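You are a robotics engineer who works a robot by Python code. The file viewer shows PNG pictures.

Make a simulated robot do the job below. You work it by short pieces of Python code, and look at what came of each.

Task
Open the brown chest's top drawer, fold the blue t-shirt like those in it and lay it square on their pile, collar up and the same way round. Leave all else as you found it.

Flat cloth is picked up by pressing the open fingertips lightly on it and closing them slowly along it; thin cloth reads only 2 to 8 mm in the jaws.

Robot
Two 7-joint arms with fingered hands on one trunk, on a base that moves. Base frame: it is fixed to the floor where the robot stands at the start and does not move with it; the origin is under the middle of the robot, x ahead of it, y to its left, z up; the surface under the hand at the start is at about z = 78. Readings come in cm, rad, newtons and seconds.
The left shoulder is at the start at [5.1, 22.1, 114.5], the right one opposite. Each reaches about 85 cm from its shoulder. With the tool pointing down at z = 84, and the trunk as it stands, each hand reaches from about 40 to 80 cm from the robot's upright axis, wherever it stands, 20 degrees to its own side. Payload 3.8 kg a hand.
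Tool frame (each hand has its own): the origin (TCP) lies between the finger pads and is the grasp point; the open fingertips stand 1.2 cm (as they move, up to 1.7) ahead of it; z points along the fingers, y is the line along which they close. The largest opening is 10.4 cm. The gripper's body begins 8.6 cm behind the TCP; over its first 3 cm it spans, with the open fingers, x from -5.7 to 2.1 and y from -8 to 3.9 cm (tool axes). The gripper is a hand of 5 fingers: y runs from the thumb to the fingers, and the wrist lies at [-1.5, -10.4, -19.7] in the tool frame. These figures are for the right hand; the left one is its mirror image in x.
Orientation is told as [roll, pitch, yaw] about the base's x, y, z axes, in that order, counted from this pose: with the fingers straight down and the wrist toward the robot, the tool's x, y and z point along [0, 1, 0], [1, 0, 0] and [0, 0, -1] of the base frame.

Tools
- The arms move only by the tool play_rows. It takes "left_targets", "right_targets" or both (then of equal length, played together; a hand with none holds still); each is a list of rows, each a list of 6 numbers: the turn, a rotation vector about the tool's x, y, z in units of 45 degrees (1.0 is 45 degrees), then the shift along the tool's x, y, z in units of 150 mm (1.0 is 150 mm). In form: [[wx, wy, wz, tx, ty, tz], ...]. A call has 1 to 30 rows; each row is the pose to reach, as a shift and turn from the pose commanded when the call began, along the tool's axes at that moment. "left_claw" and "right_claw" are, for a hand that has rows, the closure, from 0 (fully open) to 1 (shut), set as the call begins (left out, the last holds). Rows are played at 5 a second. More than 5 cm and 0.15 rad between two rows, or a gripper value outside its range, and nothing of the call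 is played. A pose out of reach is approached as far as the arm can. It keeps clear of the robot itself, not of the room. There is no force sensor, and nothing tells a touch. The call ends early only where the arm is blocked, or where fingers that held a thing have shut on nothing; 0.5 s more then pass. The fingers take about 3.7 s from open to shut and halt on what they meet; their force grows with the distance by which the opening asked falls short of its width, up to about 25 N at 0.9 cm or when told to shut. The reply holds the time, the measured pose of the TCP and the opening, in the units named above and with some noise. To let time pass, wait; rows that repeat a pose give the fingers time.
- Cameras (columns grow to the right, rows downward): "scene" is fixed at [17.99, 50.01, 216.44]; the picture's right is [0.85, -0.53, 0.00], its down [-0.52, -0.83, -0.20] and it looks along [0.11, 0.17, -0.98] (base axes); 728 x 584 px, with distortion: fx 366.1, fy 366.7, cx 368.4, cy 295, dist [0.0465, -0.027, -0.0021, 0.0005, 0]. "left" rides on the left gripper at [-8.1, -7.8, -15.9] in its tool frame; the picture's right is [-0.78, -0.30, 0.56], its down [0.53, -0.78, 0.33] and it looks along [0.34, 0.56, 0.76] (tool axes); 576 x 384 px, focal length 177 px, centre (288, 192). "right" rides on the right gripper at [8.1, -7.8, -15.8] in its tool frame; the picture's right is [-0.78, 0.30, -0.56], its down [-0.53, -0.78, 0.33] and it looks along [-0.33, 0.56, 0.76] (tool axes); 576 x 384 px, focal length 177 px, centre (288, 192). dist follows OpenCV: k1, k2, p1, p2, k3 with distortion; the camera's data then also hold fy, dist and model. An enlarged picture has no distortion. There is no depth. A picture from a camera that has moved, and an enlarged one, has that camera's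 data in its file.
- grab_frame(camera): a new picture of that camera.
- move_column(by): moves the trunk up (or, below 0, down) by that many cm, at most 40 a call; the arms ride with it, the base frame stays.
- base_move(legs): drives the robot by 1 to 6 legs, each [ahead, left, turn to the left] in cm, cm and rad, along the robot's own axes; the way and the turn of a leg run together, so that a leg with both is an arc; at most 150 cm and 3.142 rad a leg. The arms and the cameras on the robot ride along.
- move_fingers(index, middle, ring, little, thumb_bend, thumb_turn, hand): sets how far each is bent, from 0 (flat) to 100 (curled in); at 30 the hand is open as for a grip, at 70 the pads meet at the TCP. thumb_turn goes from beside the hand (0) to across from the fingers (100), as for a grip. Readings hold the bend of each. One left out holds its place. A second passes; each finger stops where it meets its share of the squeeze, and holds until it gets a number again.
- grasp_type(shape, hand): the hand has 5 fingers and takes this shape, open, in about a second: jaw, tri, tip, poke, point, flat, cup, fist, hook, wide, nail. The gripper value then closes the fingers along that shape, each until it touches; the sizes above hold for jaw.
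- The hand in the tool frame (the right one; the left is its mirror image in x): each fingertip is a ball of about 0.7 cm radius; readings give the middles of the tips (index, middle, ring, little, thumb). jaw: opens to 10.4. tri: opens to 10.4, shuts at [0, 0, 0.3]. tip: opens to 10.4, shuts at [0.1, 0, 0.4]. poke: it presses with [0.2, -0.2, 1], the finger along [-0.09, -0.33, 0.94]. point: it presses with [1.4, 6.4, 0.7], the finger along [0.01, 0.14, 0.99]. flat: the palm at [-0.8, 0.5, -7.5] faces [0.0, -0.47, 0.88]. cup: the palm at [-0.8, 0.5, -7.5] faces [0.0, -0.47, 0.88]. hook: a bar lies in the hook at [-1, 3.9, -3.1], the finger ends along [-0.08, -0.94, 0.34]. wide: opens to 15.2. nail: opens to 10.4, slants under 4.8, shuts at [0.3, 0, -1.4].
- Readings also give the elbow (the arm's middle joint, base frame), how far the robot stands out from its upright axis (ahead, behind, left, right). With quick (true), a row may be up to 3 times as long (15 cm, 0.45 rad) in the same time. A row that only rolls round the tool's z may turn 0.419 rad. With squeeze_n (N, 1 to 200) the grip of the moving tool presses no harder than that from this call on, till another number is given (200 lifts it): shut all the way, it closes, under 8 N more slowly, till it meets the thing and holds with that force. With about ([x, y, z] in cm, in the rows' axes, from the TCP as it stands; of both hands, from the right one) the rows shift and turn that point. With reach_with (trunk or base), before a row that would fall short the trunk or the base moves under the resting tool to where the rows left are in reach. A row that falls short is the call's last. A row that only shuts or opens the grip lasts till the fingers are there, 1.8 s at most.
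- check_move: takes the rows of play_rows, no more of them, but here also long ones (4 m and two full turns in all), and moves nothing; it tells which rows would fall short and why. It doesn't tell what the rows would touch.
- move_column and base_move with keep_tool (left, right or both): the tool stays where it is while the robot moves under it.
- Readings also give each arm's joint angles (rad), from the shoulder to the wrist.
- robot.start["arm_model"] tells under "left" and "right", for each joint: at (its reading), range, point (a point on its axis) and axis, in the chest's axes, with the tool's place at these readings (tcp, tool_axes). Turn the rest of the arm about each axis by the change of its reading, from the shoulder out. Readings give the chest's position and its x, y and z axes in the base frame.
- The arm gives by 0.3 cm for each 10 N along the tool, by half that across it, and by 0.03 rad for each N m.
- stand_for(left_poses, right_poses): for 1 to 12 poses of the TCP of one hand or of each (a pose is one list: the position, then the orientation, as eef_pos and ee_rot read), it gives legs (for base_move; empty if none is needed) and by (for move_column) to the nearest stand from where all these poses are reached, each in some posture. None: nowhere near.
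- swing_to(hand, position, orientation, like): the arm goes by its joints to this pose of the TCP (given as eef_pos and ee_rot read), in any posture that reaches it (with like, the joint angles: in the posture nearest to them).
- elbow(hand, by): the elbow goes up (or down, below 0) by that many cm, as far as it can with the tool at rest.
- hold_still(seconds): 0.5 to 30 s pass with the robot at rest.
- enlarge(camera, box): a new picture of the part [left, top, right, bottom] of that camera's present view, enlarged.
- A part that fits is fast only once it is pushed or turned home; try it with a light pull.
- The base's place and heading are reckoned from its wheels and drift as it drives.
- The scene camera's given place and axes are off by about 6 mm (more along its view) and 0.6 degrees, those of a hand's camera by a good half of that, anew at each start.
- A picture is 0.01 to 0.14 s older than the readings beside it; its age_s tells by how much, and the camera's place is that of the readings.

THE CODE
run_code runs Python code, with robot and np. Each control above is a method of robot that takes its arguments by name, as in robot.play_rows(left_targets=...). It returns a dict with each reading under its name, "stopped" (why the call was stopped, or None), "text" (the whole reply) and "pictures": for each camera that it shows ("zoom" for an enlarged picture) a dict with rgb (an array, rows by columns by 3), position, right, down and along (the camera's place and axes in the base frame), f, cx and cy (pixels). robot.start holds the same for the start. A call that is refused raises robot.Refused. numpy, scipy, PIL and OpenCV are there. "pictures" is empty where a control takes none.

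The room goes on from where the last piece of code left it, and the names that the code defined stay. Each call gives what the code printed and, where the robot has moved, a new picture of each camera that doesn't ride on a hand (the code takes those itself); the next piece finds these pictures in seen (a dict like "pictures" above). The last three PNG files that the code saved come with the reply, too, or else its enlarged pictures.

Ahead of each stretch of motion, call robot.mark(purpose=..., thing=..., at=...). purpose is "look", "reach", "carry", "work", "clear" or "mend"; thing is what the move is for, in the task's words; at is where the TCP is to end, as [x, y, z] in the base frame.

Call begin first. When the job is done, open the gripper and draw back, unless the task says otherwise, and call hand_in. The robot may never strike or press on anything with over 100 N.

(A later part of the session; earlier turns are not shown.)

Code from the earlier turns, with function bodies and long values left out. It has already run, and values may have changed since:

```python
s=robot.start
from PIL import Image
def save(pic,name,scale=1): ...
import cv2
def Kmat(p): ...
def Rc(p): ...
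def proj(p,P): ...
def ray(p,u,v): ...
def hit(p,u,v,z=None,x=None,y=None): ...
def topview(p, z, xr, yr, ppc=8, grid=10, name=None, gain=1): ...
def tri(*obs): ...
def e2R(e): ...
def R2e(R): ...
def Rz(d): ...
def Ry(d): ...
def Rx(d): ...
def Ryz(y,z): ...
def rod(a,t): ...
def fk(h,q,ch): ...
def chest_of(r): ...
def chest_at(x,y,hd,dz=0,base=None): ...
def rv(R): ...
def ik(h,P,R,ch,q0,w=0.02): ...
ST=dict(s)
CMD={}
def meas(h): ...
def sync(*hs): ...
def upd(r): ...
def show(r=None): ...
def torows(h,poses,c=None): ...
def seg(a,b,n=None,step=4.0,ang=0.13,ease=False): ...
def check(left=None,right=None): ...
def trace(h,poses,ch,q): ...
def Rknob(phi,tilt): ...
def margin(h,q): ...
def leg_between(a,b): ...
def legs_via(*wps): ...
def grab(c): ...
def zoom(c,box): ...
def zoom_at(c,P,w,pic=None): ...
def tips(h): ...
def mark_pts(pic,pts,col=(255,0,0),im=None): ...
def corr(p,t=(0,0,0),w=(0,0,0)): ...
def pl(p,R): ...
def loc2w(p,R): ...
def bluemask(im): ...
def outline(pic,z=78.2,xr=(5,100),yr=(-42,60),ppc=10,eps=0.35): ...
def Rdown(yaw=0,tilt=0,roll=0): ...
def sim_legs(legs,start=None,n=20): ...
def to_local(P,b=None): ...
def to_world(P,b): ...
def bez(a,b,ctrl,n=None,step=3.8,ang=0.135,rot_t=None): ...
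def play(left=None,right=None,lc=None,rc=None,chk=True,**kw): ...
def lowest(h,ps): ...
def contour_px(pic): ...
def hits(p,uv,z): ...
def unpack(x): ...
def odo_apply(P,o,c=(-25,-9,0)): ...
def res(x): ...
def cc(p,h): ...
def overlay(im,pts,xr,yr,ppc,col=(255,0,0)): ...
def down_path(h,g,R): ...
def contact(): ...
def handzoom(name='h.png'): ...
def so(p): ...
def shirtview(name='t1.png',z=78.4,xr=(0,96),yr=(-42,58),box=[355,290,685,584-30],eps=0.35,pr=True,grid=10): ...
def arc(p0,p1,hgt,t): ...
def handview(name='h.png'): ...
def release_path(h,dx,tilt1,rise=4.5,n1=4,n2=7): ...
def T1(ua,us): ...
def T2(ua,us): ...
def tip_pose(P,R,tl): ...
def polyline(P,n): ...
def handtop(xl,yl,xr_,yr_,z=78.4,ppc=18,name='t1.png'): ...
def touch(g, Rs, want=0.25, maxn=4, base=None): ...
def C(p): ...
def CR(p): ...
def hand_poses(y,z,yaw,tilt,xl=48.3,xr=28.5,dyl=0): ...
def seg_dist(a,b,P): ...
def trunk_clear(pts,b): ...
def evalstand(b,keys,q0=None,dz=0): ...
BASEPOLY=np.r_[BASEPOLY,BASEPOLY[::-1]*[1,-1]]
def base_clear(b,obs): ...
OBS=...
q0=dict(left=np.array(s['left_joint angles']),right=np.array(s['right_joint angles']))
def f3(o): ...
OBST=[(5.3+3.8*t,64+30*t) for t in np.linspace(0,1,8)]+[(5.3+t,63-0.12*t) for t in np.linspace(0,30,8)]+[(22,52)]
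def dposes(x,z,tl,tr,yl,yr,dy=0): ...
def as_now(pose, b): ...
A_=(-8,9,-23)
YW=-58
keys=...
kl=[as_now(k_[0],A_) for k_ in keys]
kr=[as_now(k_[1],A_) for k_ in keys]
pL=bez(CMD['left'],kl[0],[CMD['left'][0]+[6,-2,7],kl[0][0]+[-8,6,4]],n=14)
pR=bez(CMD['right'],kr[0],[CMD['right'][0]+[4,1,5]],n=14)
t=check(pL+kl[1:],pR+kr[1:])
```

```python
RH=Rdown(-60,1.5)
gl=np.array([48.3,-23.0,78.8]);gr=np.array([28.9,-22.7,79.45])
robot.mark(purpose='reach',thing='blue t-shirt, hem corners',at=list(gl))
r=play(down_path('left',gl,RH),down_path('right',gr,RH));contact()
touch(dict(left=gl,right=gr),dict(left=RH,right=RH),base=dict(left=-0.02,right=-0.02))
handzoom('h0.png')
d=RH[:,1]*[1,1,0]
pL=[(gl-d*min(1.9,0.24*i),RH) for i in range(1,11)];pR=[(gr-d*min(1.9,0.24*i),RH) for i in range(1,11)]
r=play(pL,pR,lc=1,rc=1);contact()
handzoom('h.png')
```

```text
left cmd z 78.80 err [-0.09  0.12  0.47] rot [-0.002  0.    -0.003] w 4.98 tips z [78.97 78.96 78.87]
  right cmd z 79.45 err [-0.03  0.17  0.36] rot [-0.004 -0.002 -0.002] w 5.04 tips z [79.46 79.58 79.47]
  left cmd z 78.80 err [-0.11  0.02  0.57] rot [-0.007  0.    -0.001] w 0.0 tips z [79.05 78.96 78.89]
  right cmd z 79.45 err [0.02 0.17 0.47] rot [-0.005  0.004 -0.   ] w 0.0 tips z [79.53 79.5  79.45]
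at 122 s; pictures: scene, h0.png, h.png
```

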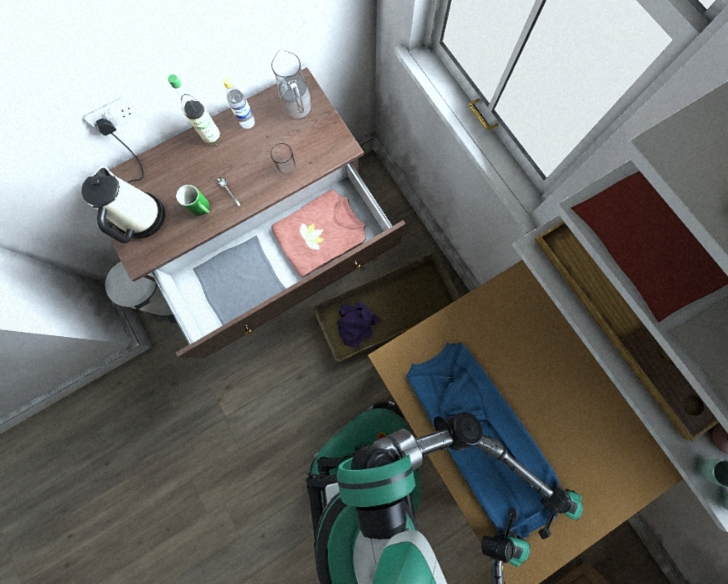

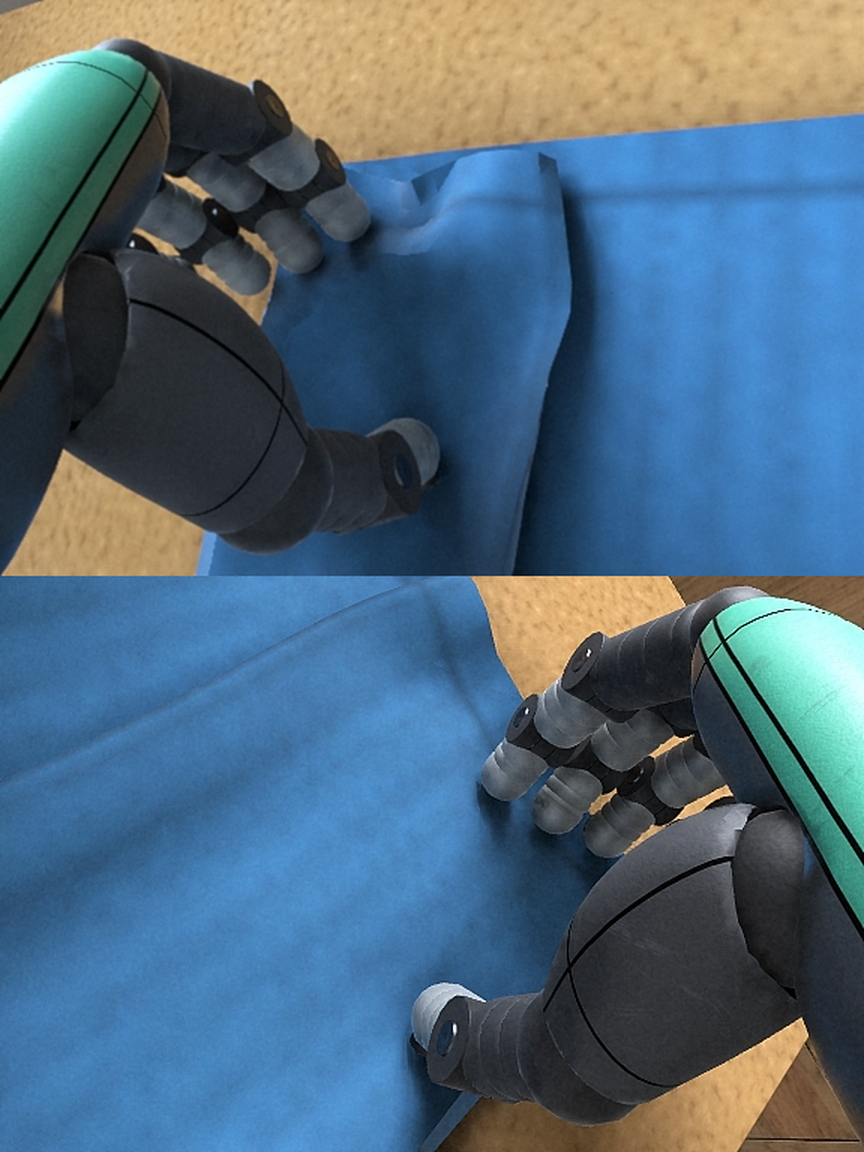

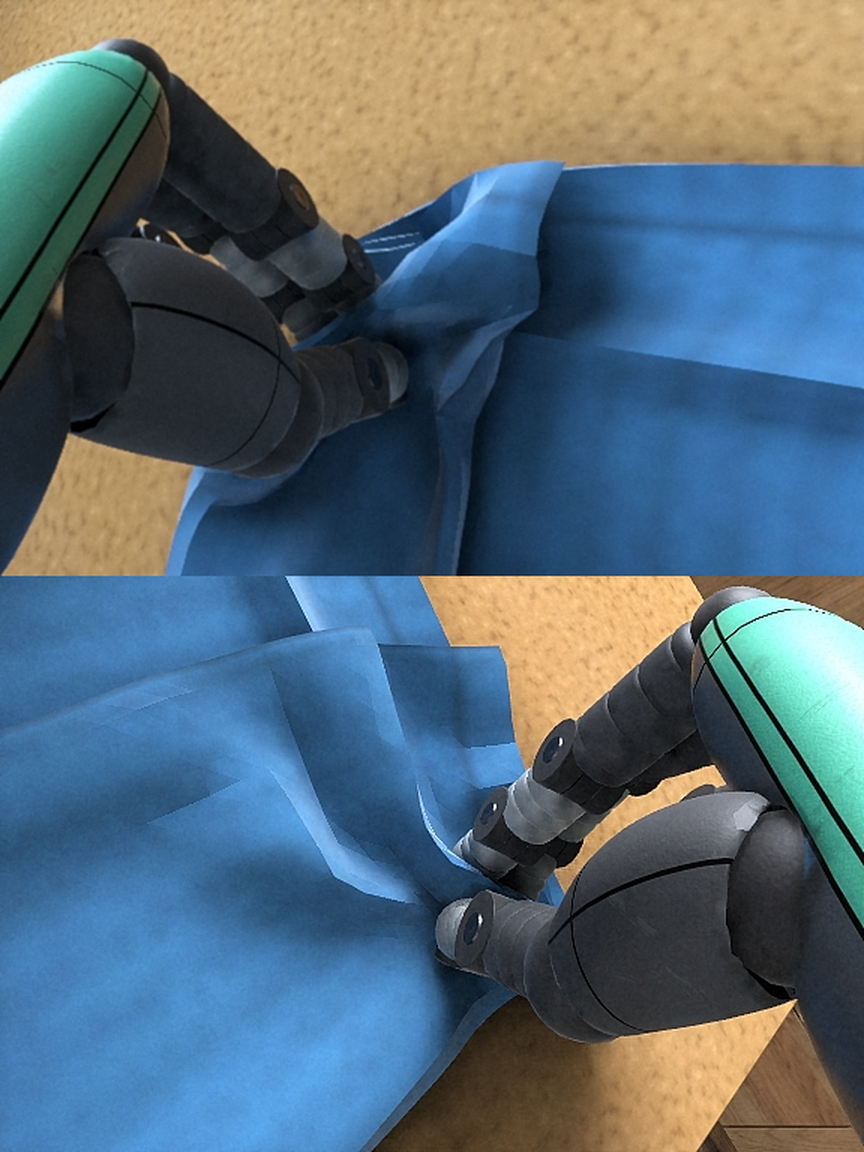

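```python
l0=CMD['left'][0].copy()+[0,0,.4];r0=CMD['right'][0].copy()+[0,0,.4];print(l0,r0)
dpath=polyline([[0,0,0],[0,-1.5,2],[0,-4.3,4.5],[0,-5.5,8]],7)
robot.mark(purpose='work',thing='blue t-shirt: fold it in half, hem to collar',at=[47.5,25,83])
r=play([(l0+p,RH) for p in dpath],[(r0+p,RH) for p in dpath]);show()
q=shirtview('t0.png',pr=False,grid=5,xr=(5,65),z=78.8);handview();
```

```text
[ 47.35032554 -21.35511559  79.2       ] [ 27.95032554 -21.05511559  79.85      ]
t 123.8 stopped None base [-8.34, 8.69, -0.396] trunk [-22.4, 23.2]
  left [47.25, -26.7, 87.36] [-0.002, -0.028, -1.044] w 0.0 err [-0.1   0.16  0.16] elbow [29.91, 13.8, 106.71] q [1.403, -0.003, -1.258, 0.904, 0.986, -0.955, 0.244]
  right [27.92, -26.42, 87.91] [0.0, -0.03, -1.044] w 0.0 err [-0.03  0.14  0.06] elbow [-2.89, -40.2, 106.29] q [1.251, 0.904, -1.325, 2.183, 0.613, -1.813, 1.782]
at 124 s; pictures: scene, t0.png, h.png
```

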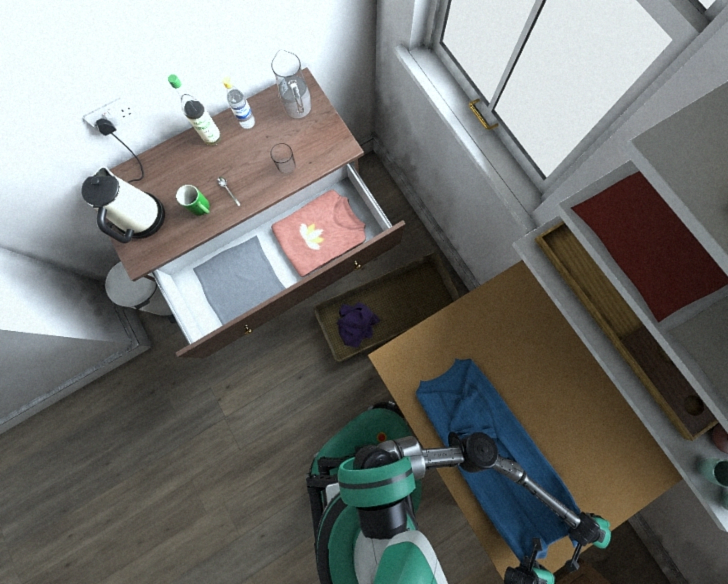

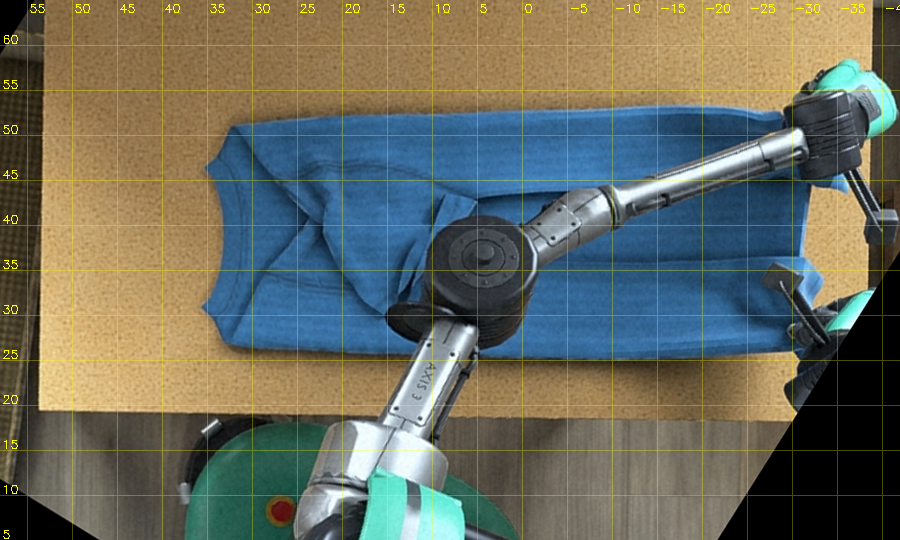

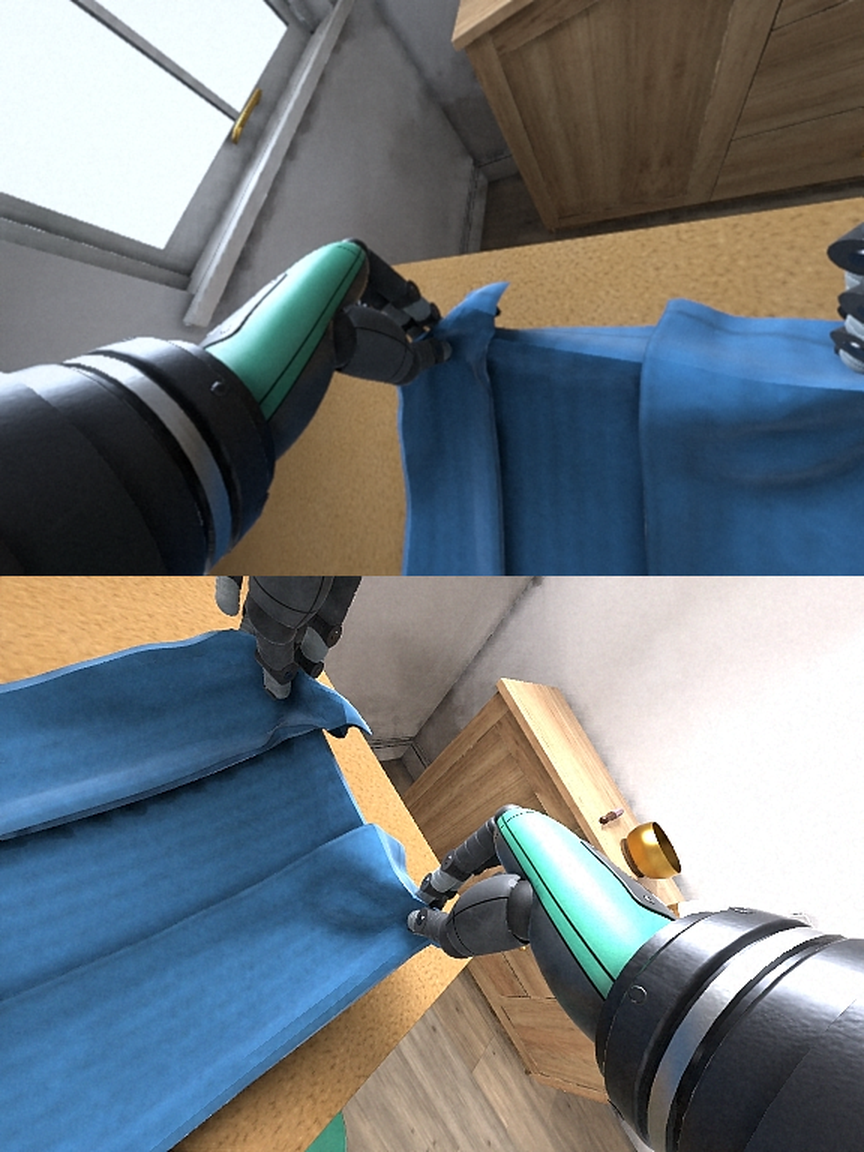

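```python
def hp(y,h,tilt): 
    R=Rdown(-60,tilt);return (np.array([47.5,y-.15,79.2+h]),R),(np.array([28.1,y+.15,79.85+h]),R)
yh=polyline([[-26.7,8],[-22.5,14],[-16,19.5],[-8,22.5],[-1,23]],13)
pp=[hp(y,h,1.5+3*i/12) for i,(y,h) in enumerate(yh)]
r=play([p[0] for p in pp],[p[1] for p in pp]);show()
B_=(-10,24,-19)
path=sim_legs(legs_via(B_));print(min(base_clear([p[0],p[1],np.degrees(p[2])],OBS) for p in path))
r=upd(robot.base_move(legs=legs_via(B_),keep_tool='both'));show();sync()
q=shirtview('t0.png',pr=False,grid=5,xr=(-20,65),yr=(-32,75),z=78.8);handview();
```

```text
t 127.3 stopped None base [-8.34, 8.68, -0.396] trunk [-22.4, 23.2]
  left [47.36, -1.01, 102.29] [0.001, -0.082, -1.047] w 0.0 err [-0.14  0.14  0.09] elbow [31.61, 38.99, 109.59] q [1.388, 0.883, -0.988, 1.871, 1.283, -1.234, 0.251]
  right [27.94, -0.68, 102.9] [0.001, -0.078, -1.046] w 0.0 err [-0.16  0.17  0.05] elbow [12.5, -22.2, 128.51] q [2.22, 0.054, -1.689, 1.936, 1.56, -1.887, 2.429]
4.4
t 131.8 stopped None base [-9.78, 24.31, -0.323] trunk [-22.4, 23.3]
  left [47.54, -0.99, 102.26] [0.002, -0.082, -1.045] w 0.0 err [0.04 0.16 0.06] elbow [31.2, 39.3, 111.0] q [1.546, 0.283, -1.126, 1.323, 1.129, -1.199, 0.244]
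  right [28.06, -0.69, 102.89] [-0.001, -0.084, -1.04] w 0.0 err [-0.04  0.16  0.04] elbow [4.59, -19.22, 127.2] q [2.262, 0.604, -1.848, 2.175, 1.375, -1.794, 2.169]
at 132 s; pictures: scene, t0.png, h.png
```

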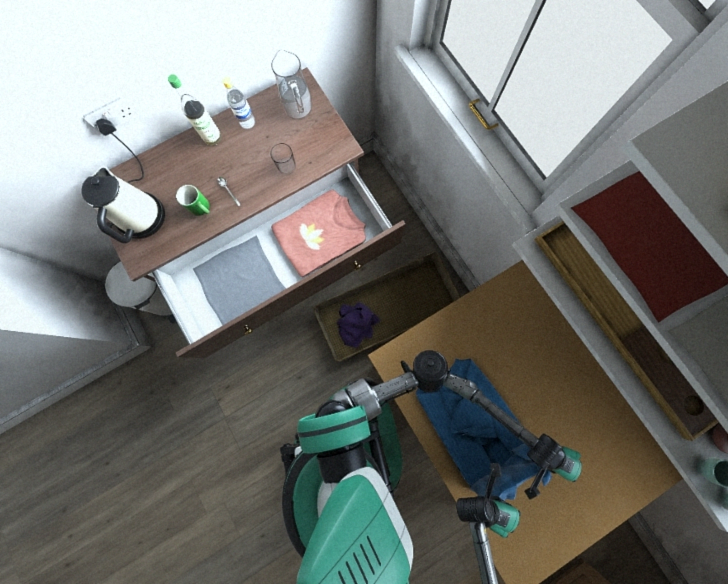

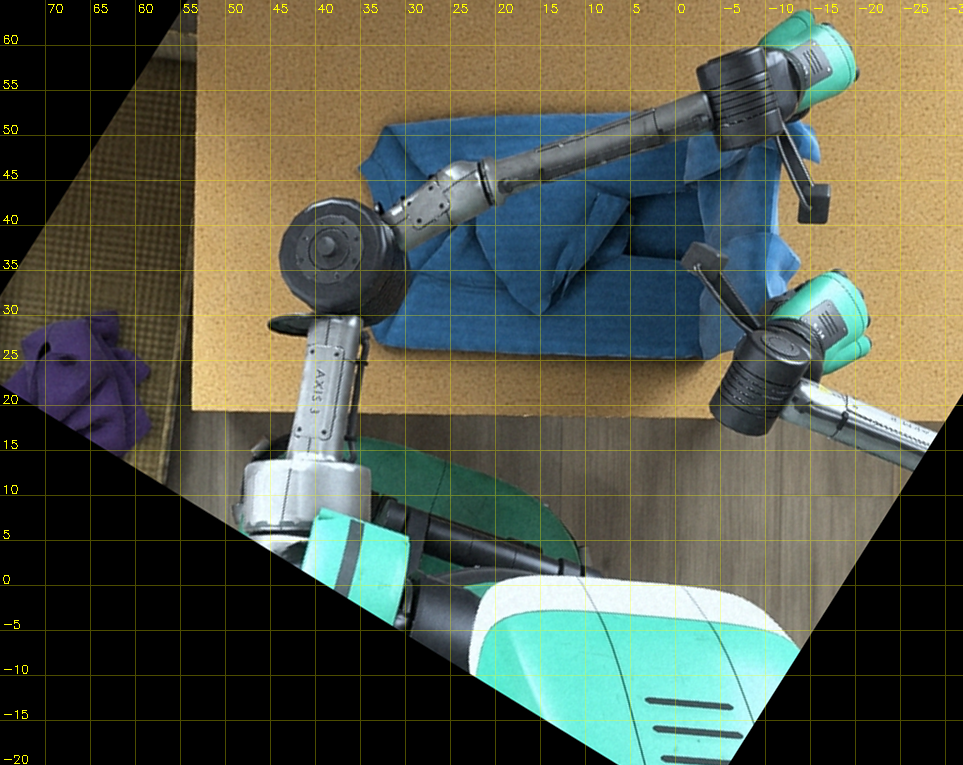

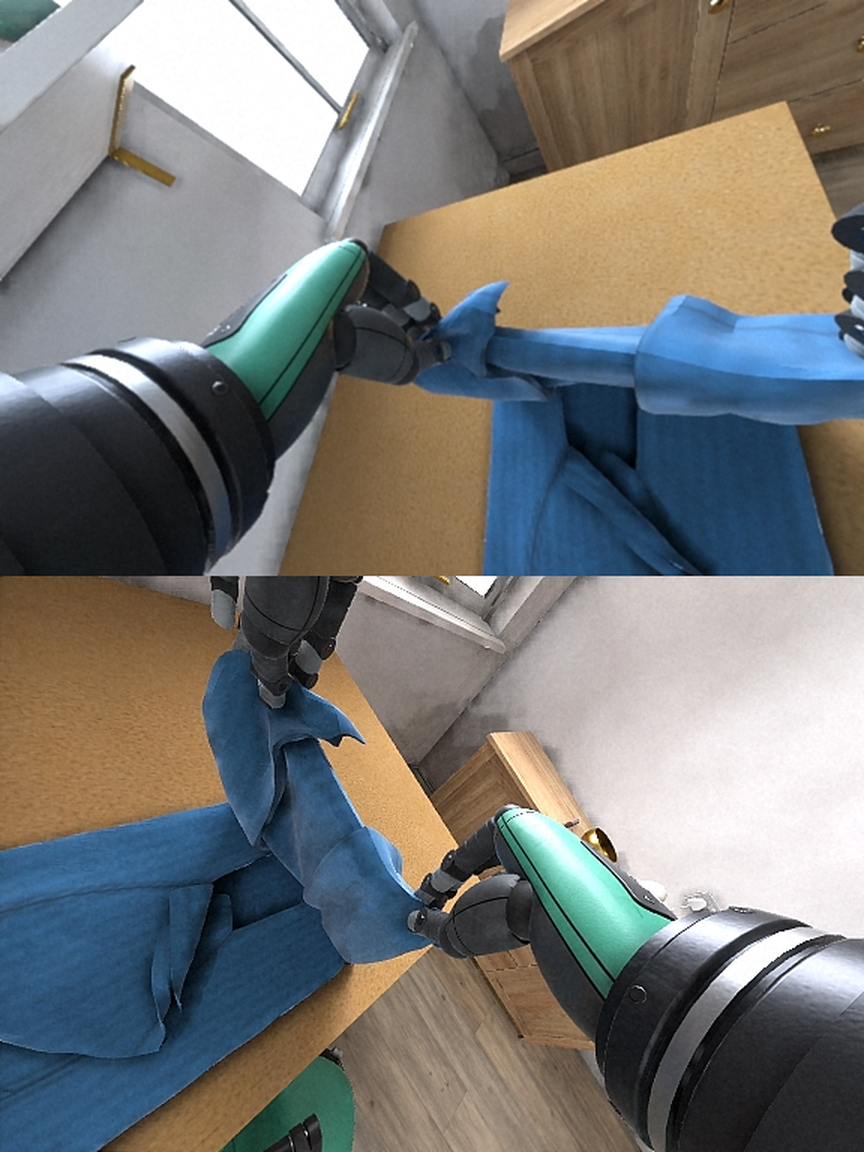

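```python
show()
Lp,Rp=handtop((15,60),(-10,35),(15,60),(-10,35),z=79.0,ppc=11)
yh2=polyline([[-1,23],[5,21.5],[13,16],[20,9.3],[23.9,4.2]],14)
pp2=[hp(y,h,4.5+4*i/13) for i,(y,h) in enumerate(yh2)]
print(check([p[0] for p in pp2],[p[1] for p in pp2])[:400])
q=shirtview('t0.png',pr=False,grid=5,xr=(15,60),yr=(-15,45),z=79)
```

```text
t 131.8 stopped None base [-9.78, 24.31, -0.323] trunk [-22.4, 23.3]
  left [47.54, -0.99, 102.26] [0.002, -0.082, -1.045] w 0.0 err [0. 0. 0.] elbow [31.2, 39.3, 111.0] q [1.546, 0.283, -1.126, 1.323, 1.129, -1.199, 0.244]
  right [28.06, -0.69, 102.89] [-0.001, -0.084, -1.04] w 0.0 err [0. 0. 0.] elbow [4.59, -19.22, 127.2] q [2.262, 0.604, -1.848, 2.175, 1.375, -1.794, 2.169]
every row is in reach
left fingertips at the last pose, as now bent (base frame): [[47.1, 22.9, 83.0], [48.6, 24.0, 83.0], [49.9, 25.2, 83.4], [51.0, 25.9, 84.6], [46.9, 24.7, 82.9]]
right fingertips at the last pose, as now bent (base frame): [[28.8, 23.7, 83.7], [27.8, 23.4, 83.7], [25.7, 22.6, 84.0], [24.5, 21.9, 85.3], [27.6, 25.1, 83.5]]
at 132 s; pictures: scene, t1.png, t0.png
```

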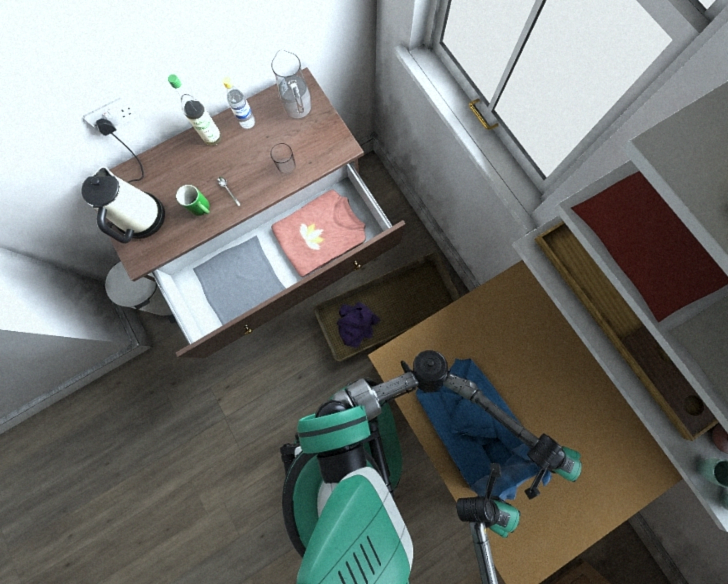

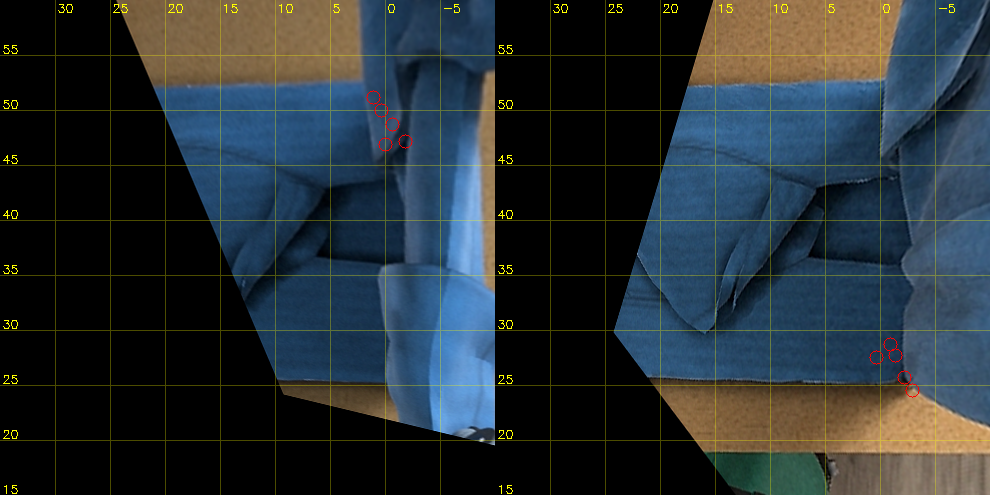

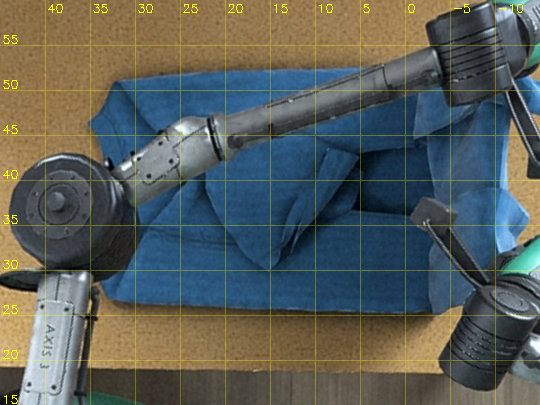

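```python
robot.mark(purpose='work',thing='blue t-shirt: fold it in half, hem to collar',at=list(pp2[-1][0][0]))
r=play([p[0] for p in pp2],[p[1] for p in pp2]);show()
q=shirtview('t0.png',pr=False,grid=5,xr=(15,60),yr=(-15,45),z=79.3)
Lp,Rp=handtop((15,60),(-10,35),(15,60),(-10,35),z=79.3,ppc=11);handview();
```

```text
t 135.3 stopped None base [-9.78, 24.31, -0.323] trunk [-22.4, 23.3]
  left [47.42, 23.79, 83.43] [0.002, -0.149, -1.047] w 0.0 err [-0.08  0.04  0.03] elbow [22.61, 62.3, 105.0] q [0.993, 1.079, -1.086, 1.834, 1.253, -0.7, -0.047]
  right [28.12, 24.02, 84.08] [0.002, -0.145, -1.047] w 0.0 err [ 0.02 -0.03  0.03] elbow [17.19, 3.21, 111.08] q [1.62, -0.288, -1.869, 1.581, 1.072, -1.986, 2.583]
at 136 s; pictures: scene, t0.png, t1.png, h.png
```

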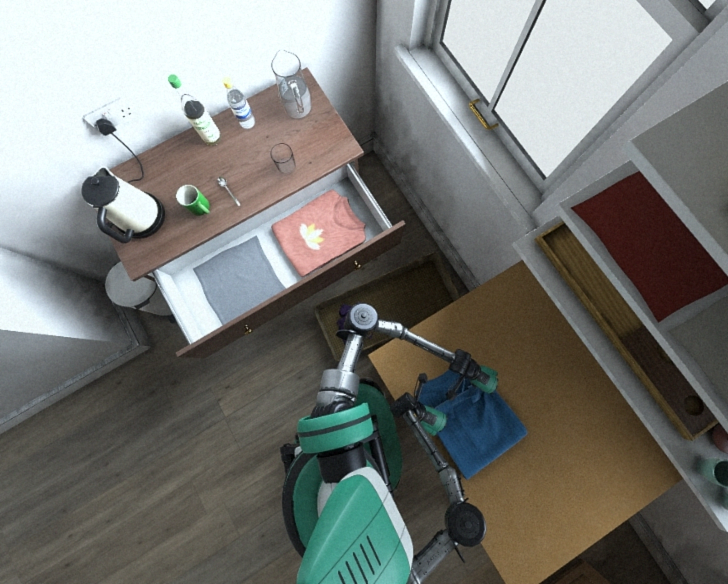

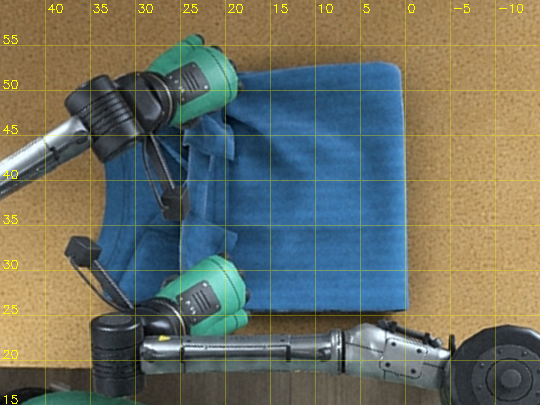

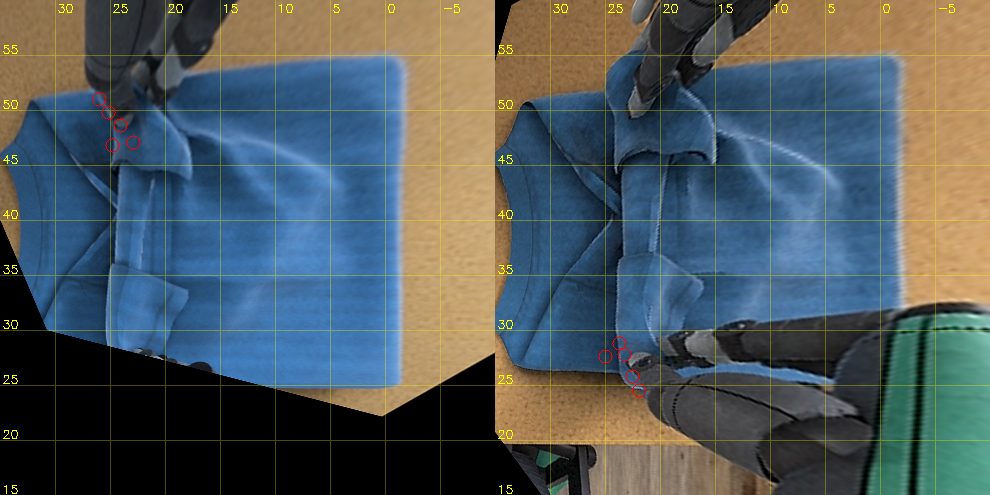

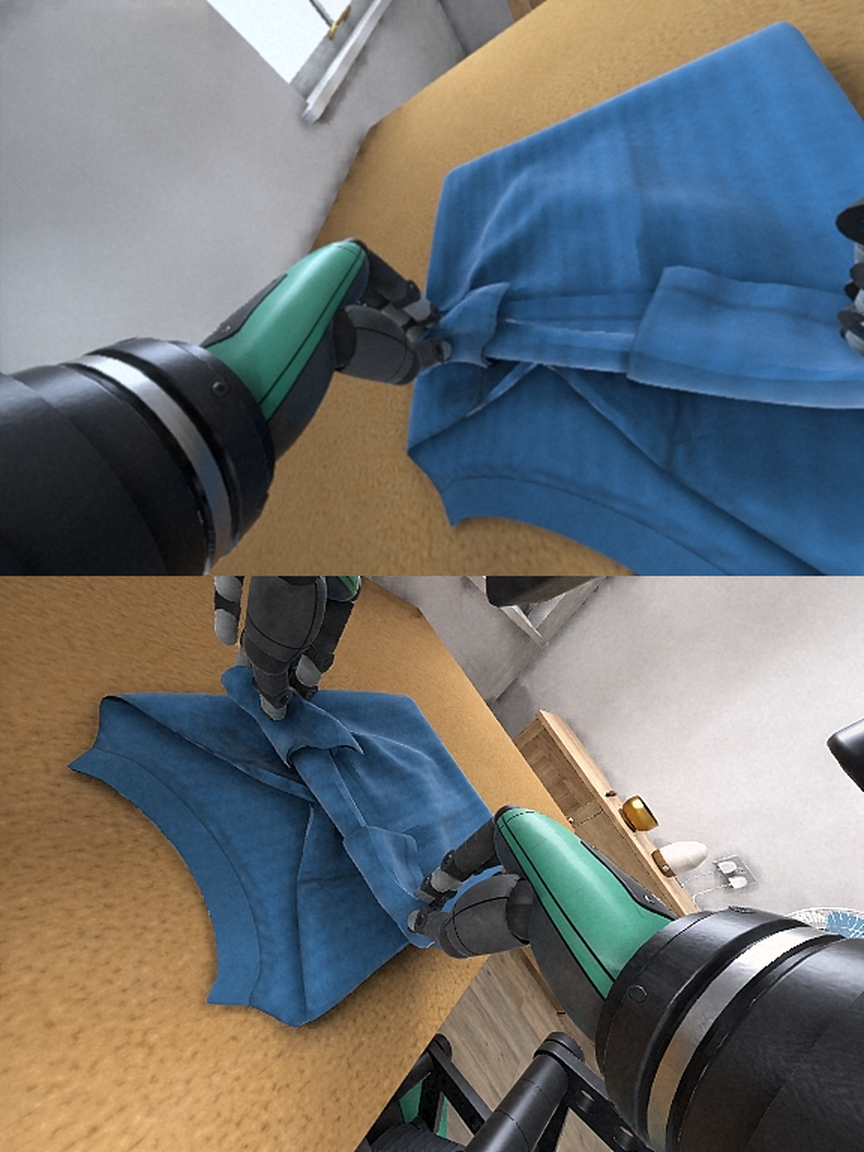

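```python
pl0,Rr=CMD['left'];pr0=CMD['right'][0]
pL=[(pl0+[0,0,-.5],Rr),(pl0+[0,0,-.9],Rr)];pR=[(pr0+[0,0,-.5],Rr),(pr0+[0,0,-.9],Rr)]
r=play(pL,pR)
RK2=Rdown(-62,-14)
pL=[(CMD['left'][0]+[0,0,.1*i],Rr) for i in range(1,5)];pR=[(CMD['right'][0]+[0,0,.1*i],Rr) for i in range(1,5)]
pL+=bez(pL[-1],(np.array([45.5,17.5,87.5]),RK2),[pl0+[0,0,6]],n=8);pR+=bez(pR[-1],(np.array([28.5,17.8,88.1]),RK2),[pr0+[0,0,6]],n=8)
robot.mark(purpose='clear',thing='blue t-shirt, hem',at=list(pL[-1][0]))
r=play(pL,pR,lc=0.5,rc=0.5);show()
q=shirtview('t0.png',pr=False,grid=5,xr=(15,60),yr=(-15,45),z=80)
Lp,Rp=handtop((20,58),(-5,38),(20,58),(-5,38),z=80.5,ppc=12);handview();
```

```text
t 140.2 stopped None base [-9.78, 24.31, -0.323] trunk [-22.4, 23.3]
  left [45.44, 17.57, 87.51] [0.002, 0.241, -1.079] w 5.22 err [-0.06  0.07  0.01] elbow [28.9, 51.98, 105.79] q [1.288, 0.703, -1.168, 1.634, 1.216, -1.3, 0.096]
  right [28.47, 17.89, 88.12] [0.0, 0.241, -1.08] w 5.22 err [-0.03  0.09  0.02] elbow [15.1, -9.63, 112.21] q [1.639, 0.159, -1.649, 1.852, 1.215, -1.813, 2.426]
at 140 s; pictures: scene, t0.png, t1.png, h.png
```

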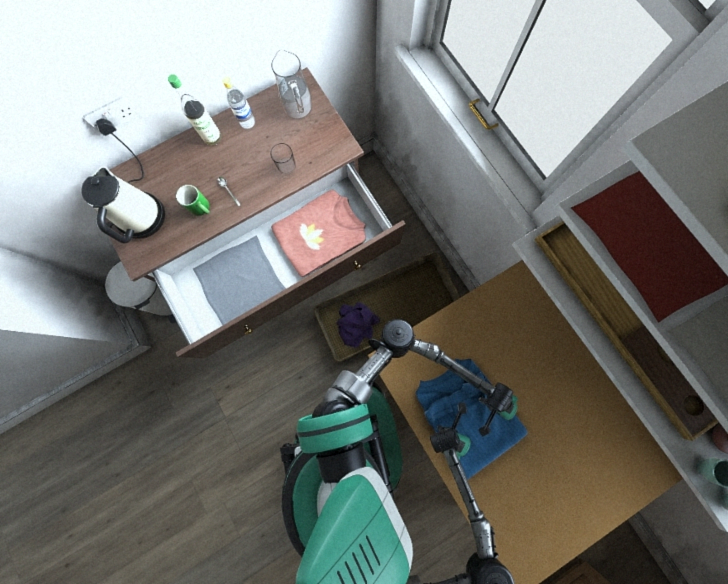

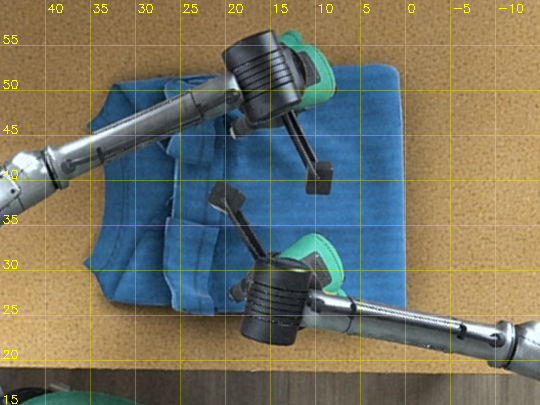

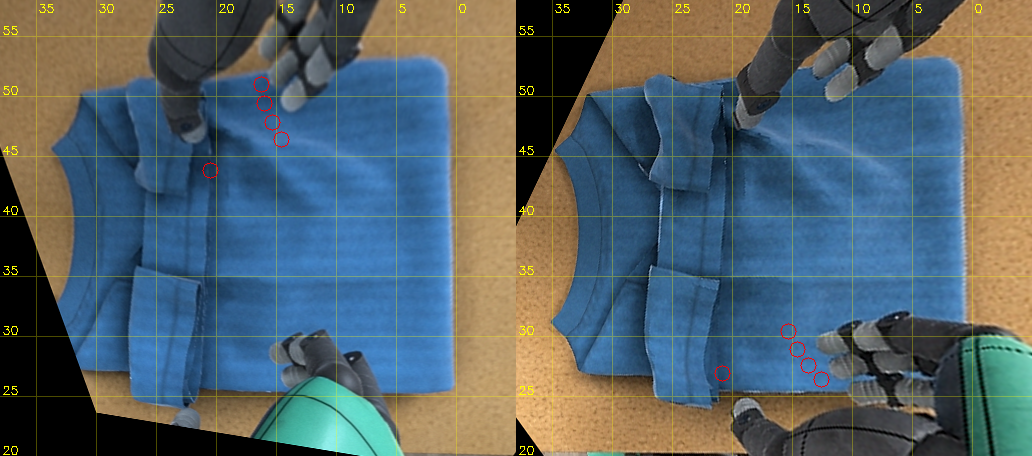

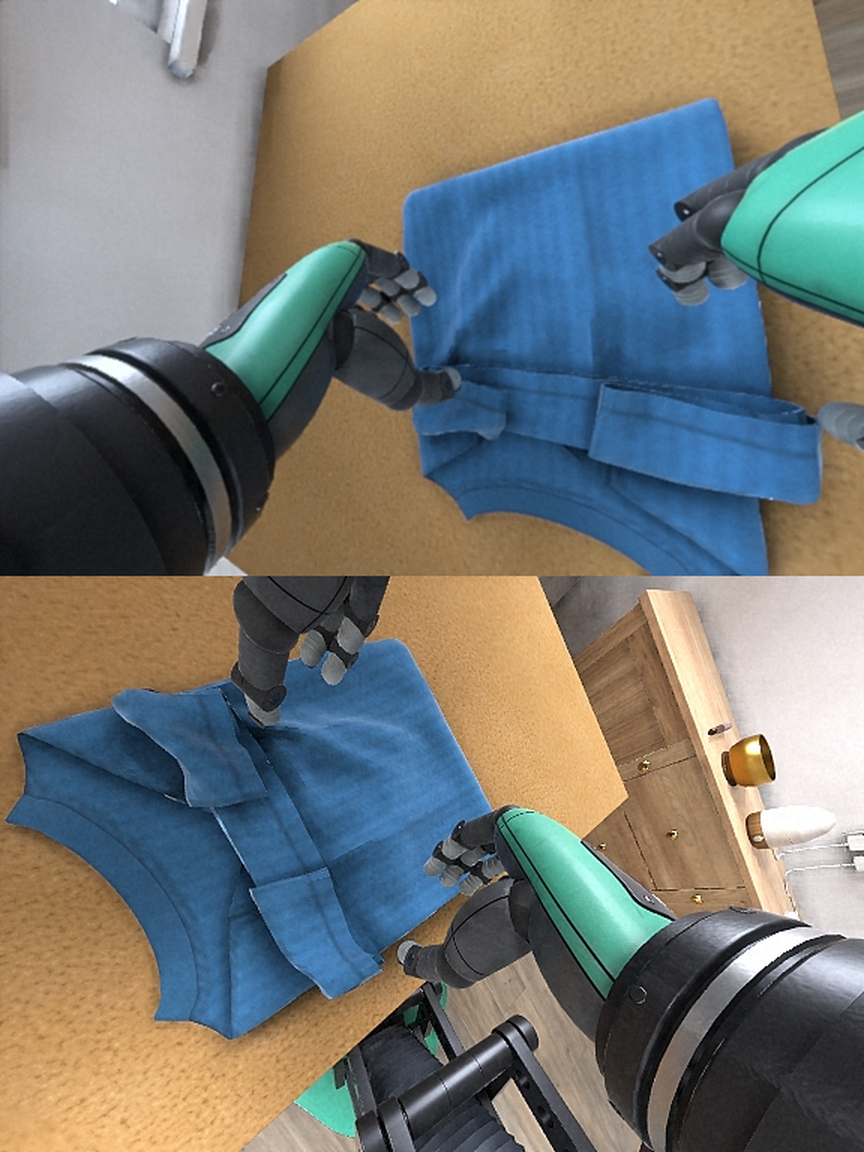

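```python
CLp=cc(Lp,'left');CRp=cc(Rp,'right')
def TT(a_,b_): return tri((CLp,a_[0]/1.5,a_[1]/1.5),(CRp,b_[0]/1.5,(b_[1]-576)/1.5))
print('near flap hem corner',TT((604,384),(328,868)))
print('near flap crease',TT((589,457),(249,887)))
print('band near end',TT((818,423),(378,972)),TT((818,502),(328,998)))
print('far flap hem corner',TT((505,398),(267,797)))
print('collar tip',TT((470,519),(6,822)),'shoulder',TT((424,476),(19,734)))
print('fold far corner',TT((407,195),(399,642)))
l=zoom('left',[380,220,576,351]);r_=zoom('right',[130,160,310,290])
Image.fromarray(np.concatenate([l['rgb'],r_['rgb']],0).astype('uint8')).resize((864,1152),Image.LANCZOS).save('h.png')
```

```text
near flap hem corner (array([34.41, 21.2 , 81.65]), array([0., 0.]))
near flap crease (array([35.88, 26.65, 80.91]), array([0.1, 0.1]))
band near end (array([24.74, 22.31, 82.08]), array([0.06, 0.06])) (array([25.43, 26.37, 81.89]), array([0.11, 0.11]))
far flap hem corner (array([41.06, 22.51, 83.34]), array([0.16, 0.16]))
collar tip (array([47.  , 36.2 , 76.77]), array([0.19, 0.19])) shoulder (array([51.56, 32.7 , 78.1 ]), array([0.12, 0.12]))
fold far corner (array([54.11, -0.14, 78.52]), array([0.15, 0.15]))
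at 140 s; pictures: h.png
```

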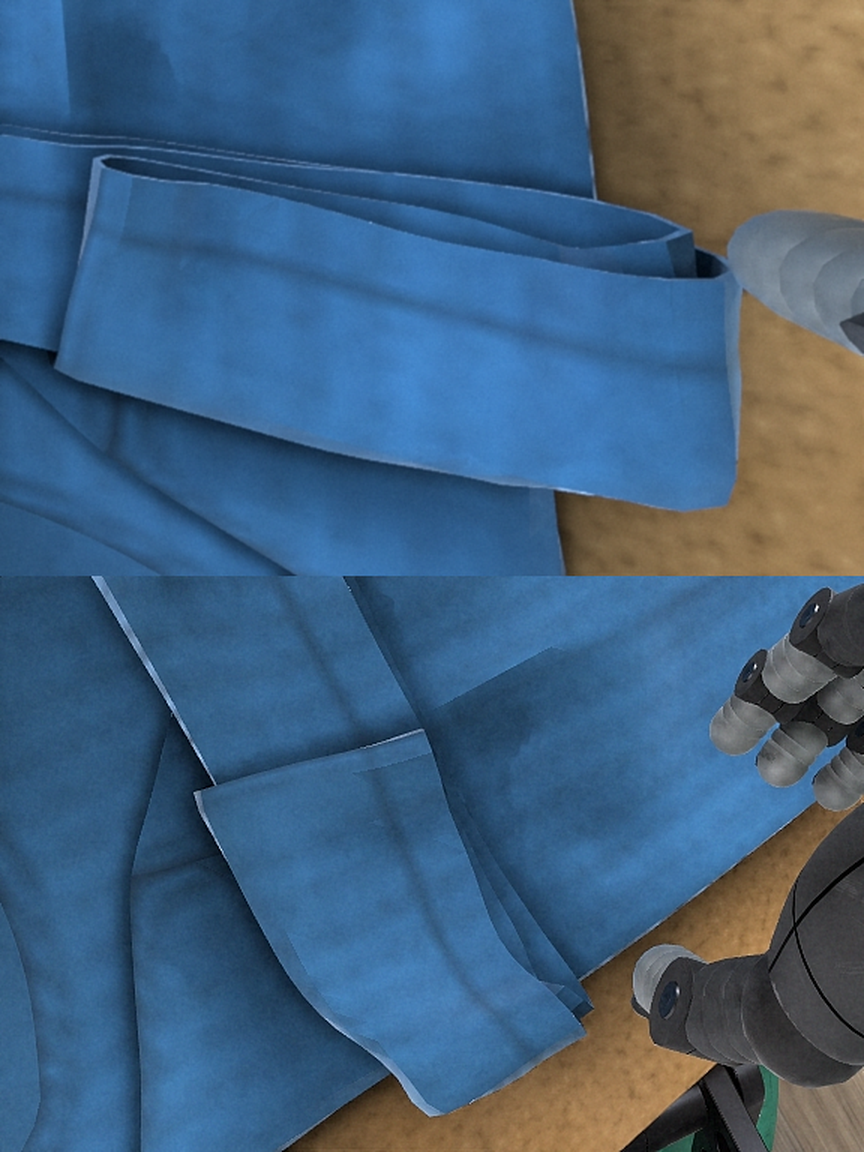

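```python
m8L=[1.09,4.75,0.43];m8R=[-1.08,4.75,0.43]
def rake(h,m,x,zc,yaw):
    p0=CMD[h][0]+CMD[h][1]@np.array(m)
    w=list(polyline([p0,[x,15.8,zc+3],[x,17.0,zc+.5]],5))+[[x,18.2,zc]]+list(polyline([[x,18.2,zc],[x,24,zc-.05],[x,29,zc-.3],[x,32.5,zc-.35],[x,35,zc+.6]],13))
    return [tip_pose(p,Rdown(-62+(yaw+62)*min(1,(i+1)/5),-14-12*min(1,(i+1)/5)),m) for i,p in enumerate(w)]
pL=rake('left',m8L,47.6,80.55,-68);pR=rake('right',m8R,30.2,81.1,-62)
robot.mark(purpose='work',thing='blue t-shirt: smooth the hem flat',at=list(pL[-1][0]))
r=play(pL,pR,lc=0.23,rc=0.23);show()
q=shirtview('t0.png',pr=False,grid=5,xr=(15,60),yr=(-15,45),z=80)
Lp,Rp=handtop((20,58),(-5,38),(20,58),(-5,38),z=80.3,ppc=12);handview();
```

```text
Traceback (most recent call last):
  File "code73", line 9, in <module>
    r=play(pL,pR,lc=0.23,rc=0.23);show()
  File "code32", line 10, in play
    assert t.startswith('every row is in reach'),t
           ~~~~~~~~~~~~^^^^^^^^^^^^^^^^^^^^^^^^^
AssertionError: right hand would fall short: row 19 (row 19: joint 2 at its end (1 is at the shoulder); short by 1.3 cm and 0.0 rad; no clear posture reaches the last pose from here; it does with the base 7.1 cm ahead and 7.1 to the left; it does with the tool turned by [0.227, 0.122, 0.0] rad about the base axes; with reach_with the robot looks for a place from which the rows are in reach)
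left fingertips at the last pose, as now bent (base frame): [[45.5, 35.6, 81.8], [47.1, 36.2, 81.8], [48.6, 36.6, 82.2], [50.4, 36.5, 83.2], [43.8, 41.3, 84.9]]
right fingertips at the last pose, as now bent (base frame): [[31.1, 36.9, 82.4], [29.6, 36.1, 82.4], [28.2, 35.1, 82.7], [27.2, 33.9, 83.8], [27.8, 41.9, 85.5]]
at 140 s; pictures: scene
```

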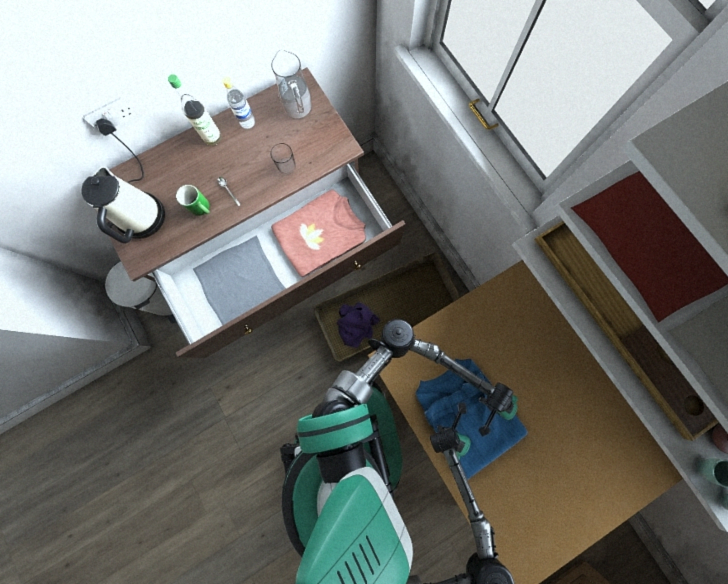

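```python
def rake(h,m,x,zc,yaw):
    p0=CMD[h][0]+CMD[h][1]@np.array(m)
    w=list(polyline([p0,[x,15.8,zc+3],[x,17.0,zc+.5]],5))+[[x,18.2,zc]]+list(polyline([[x,18.2,zc],[x,24,zc-.05],[x,29,zc-.3],[x,32.5,zc-.35],[x,34.6,zc+.5]],13))
    return [tip_pose(p,Rdown(-62+(yaw+62)*min(1,(i+1)/5),-14-12*min(1,(i+1)/5)-12*max(0,(i-10)/8)),m) for i,p in enumerate(w)]
pL=rake('left',m8L,47.6,80.55,-68);pR=rake('right',m8R,30.2,81.1,-62)
robot.mark(purpose='work',thing='blue t-shirt: smooth the hem flat',at=list(pL[-1][0]))
r=play(pL,pR,lc=0.23,rc=0.23);show()
q=shirtview('t0.png',pr=False,grid=5,xr=(15,60),yr=(-15,45),z=80)
Lp,Rp=handtop((20,58),(-5,38),(20,58),(-5,38),z=80.3,ppc=12);handview();
```

```text
t 144.6 stopped None base [-9.78, 24.31, -0.323] trunk [-22.4, 23.3]
  left [45.27, 37.45, 84.32] [0.003, 0.661, -1.185] w 7.98 err [-0.02  0.03  0.01] elbow [26.09, 58.99, 107.4] q [1.276, 0.97, -1.225, 1.613, 1.321, -1.573, -0.257]
  right [29.54, 38.19, 84.9] [0.0, 0.661, -1.084] w 7.68 err [0.02 0.01 0.04] elbow [16.4, 4.09, 107.3] q [1.44, -0.307, -1.553, 1.257, 1.304, -1.573, 2.314]
at 145 s; pictures: scene, t0.png, t1.png, h.png
```

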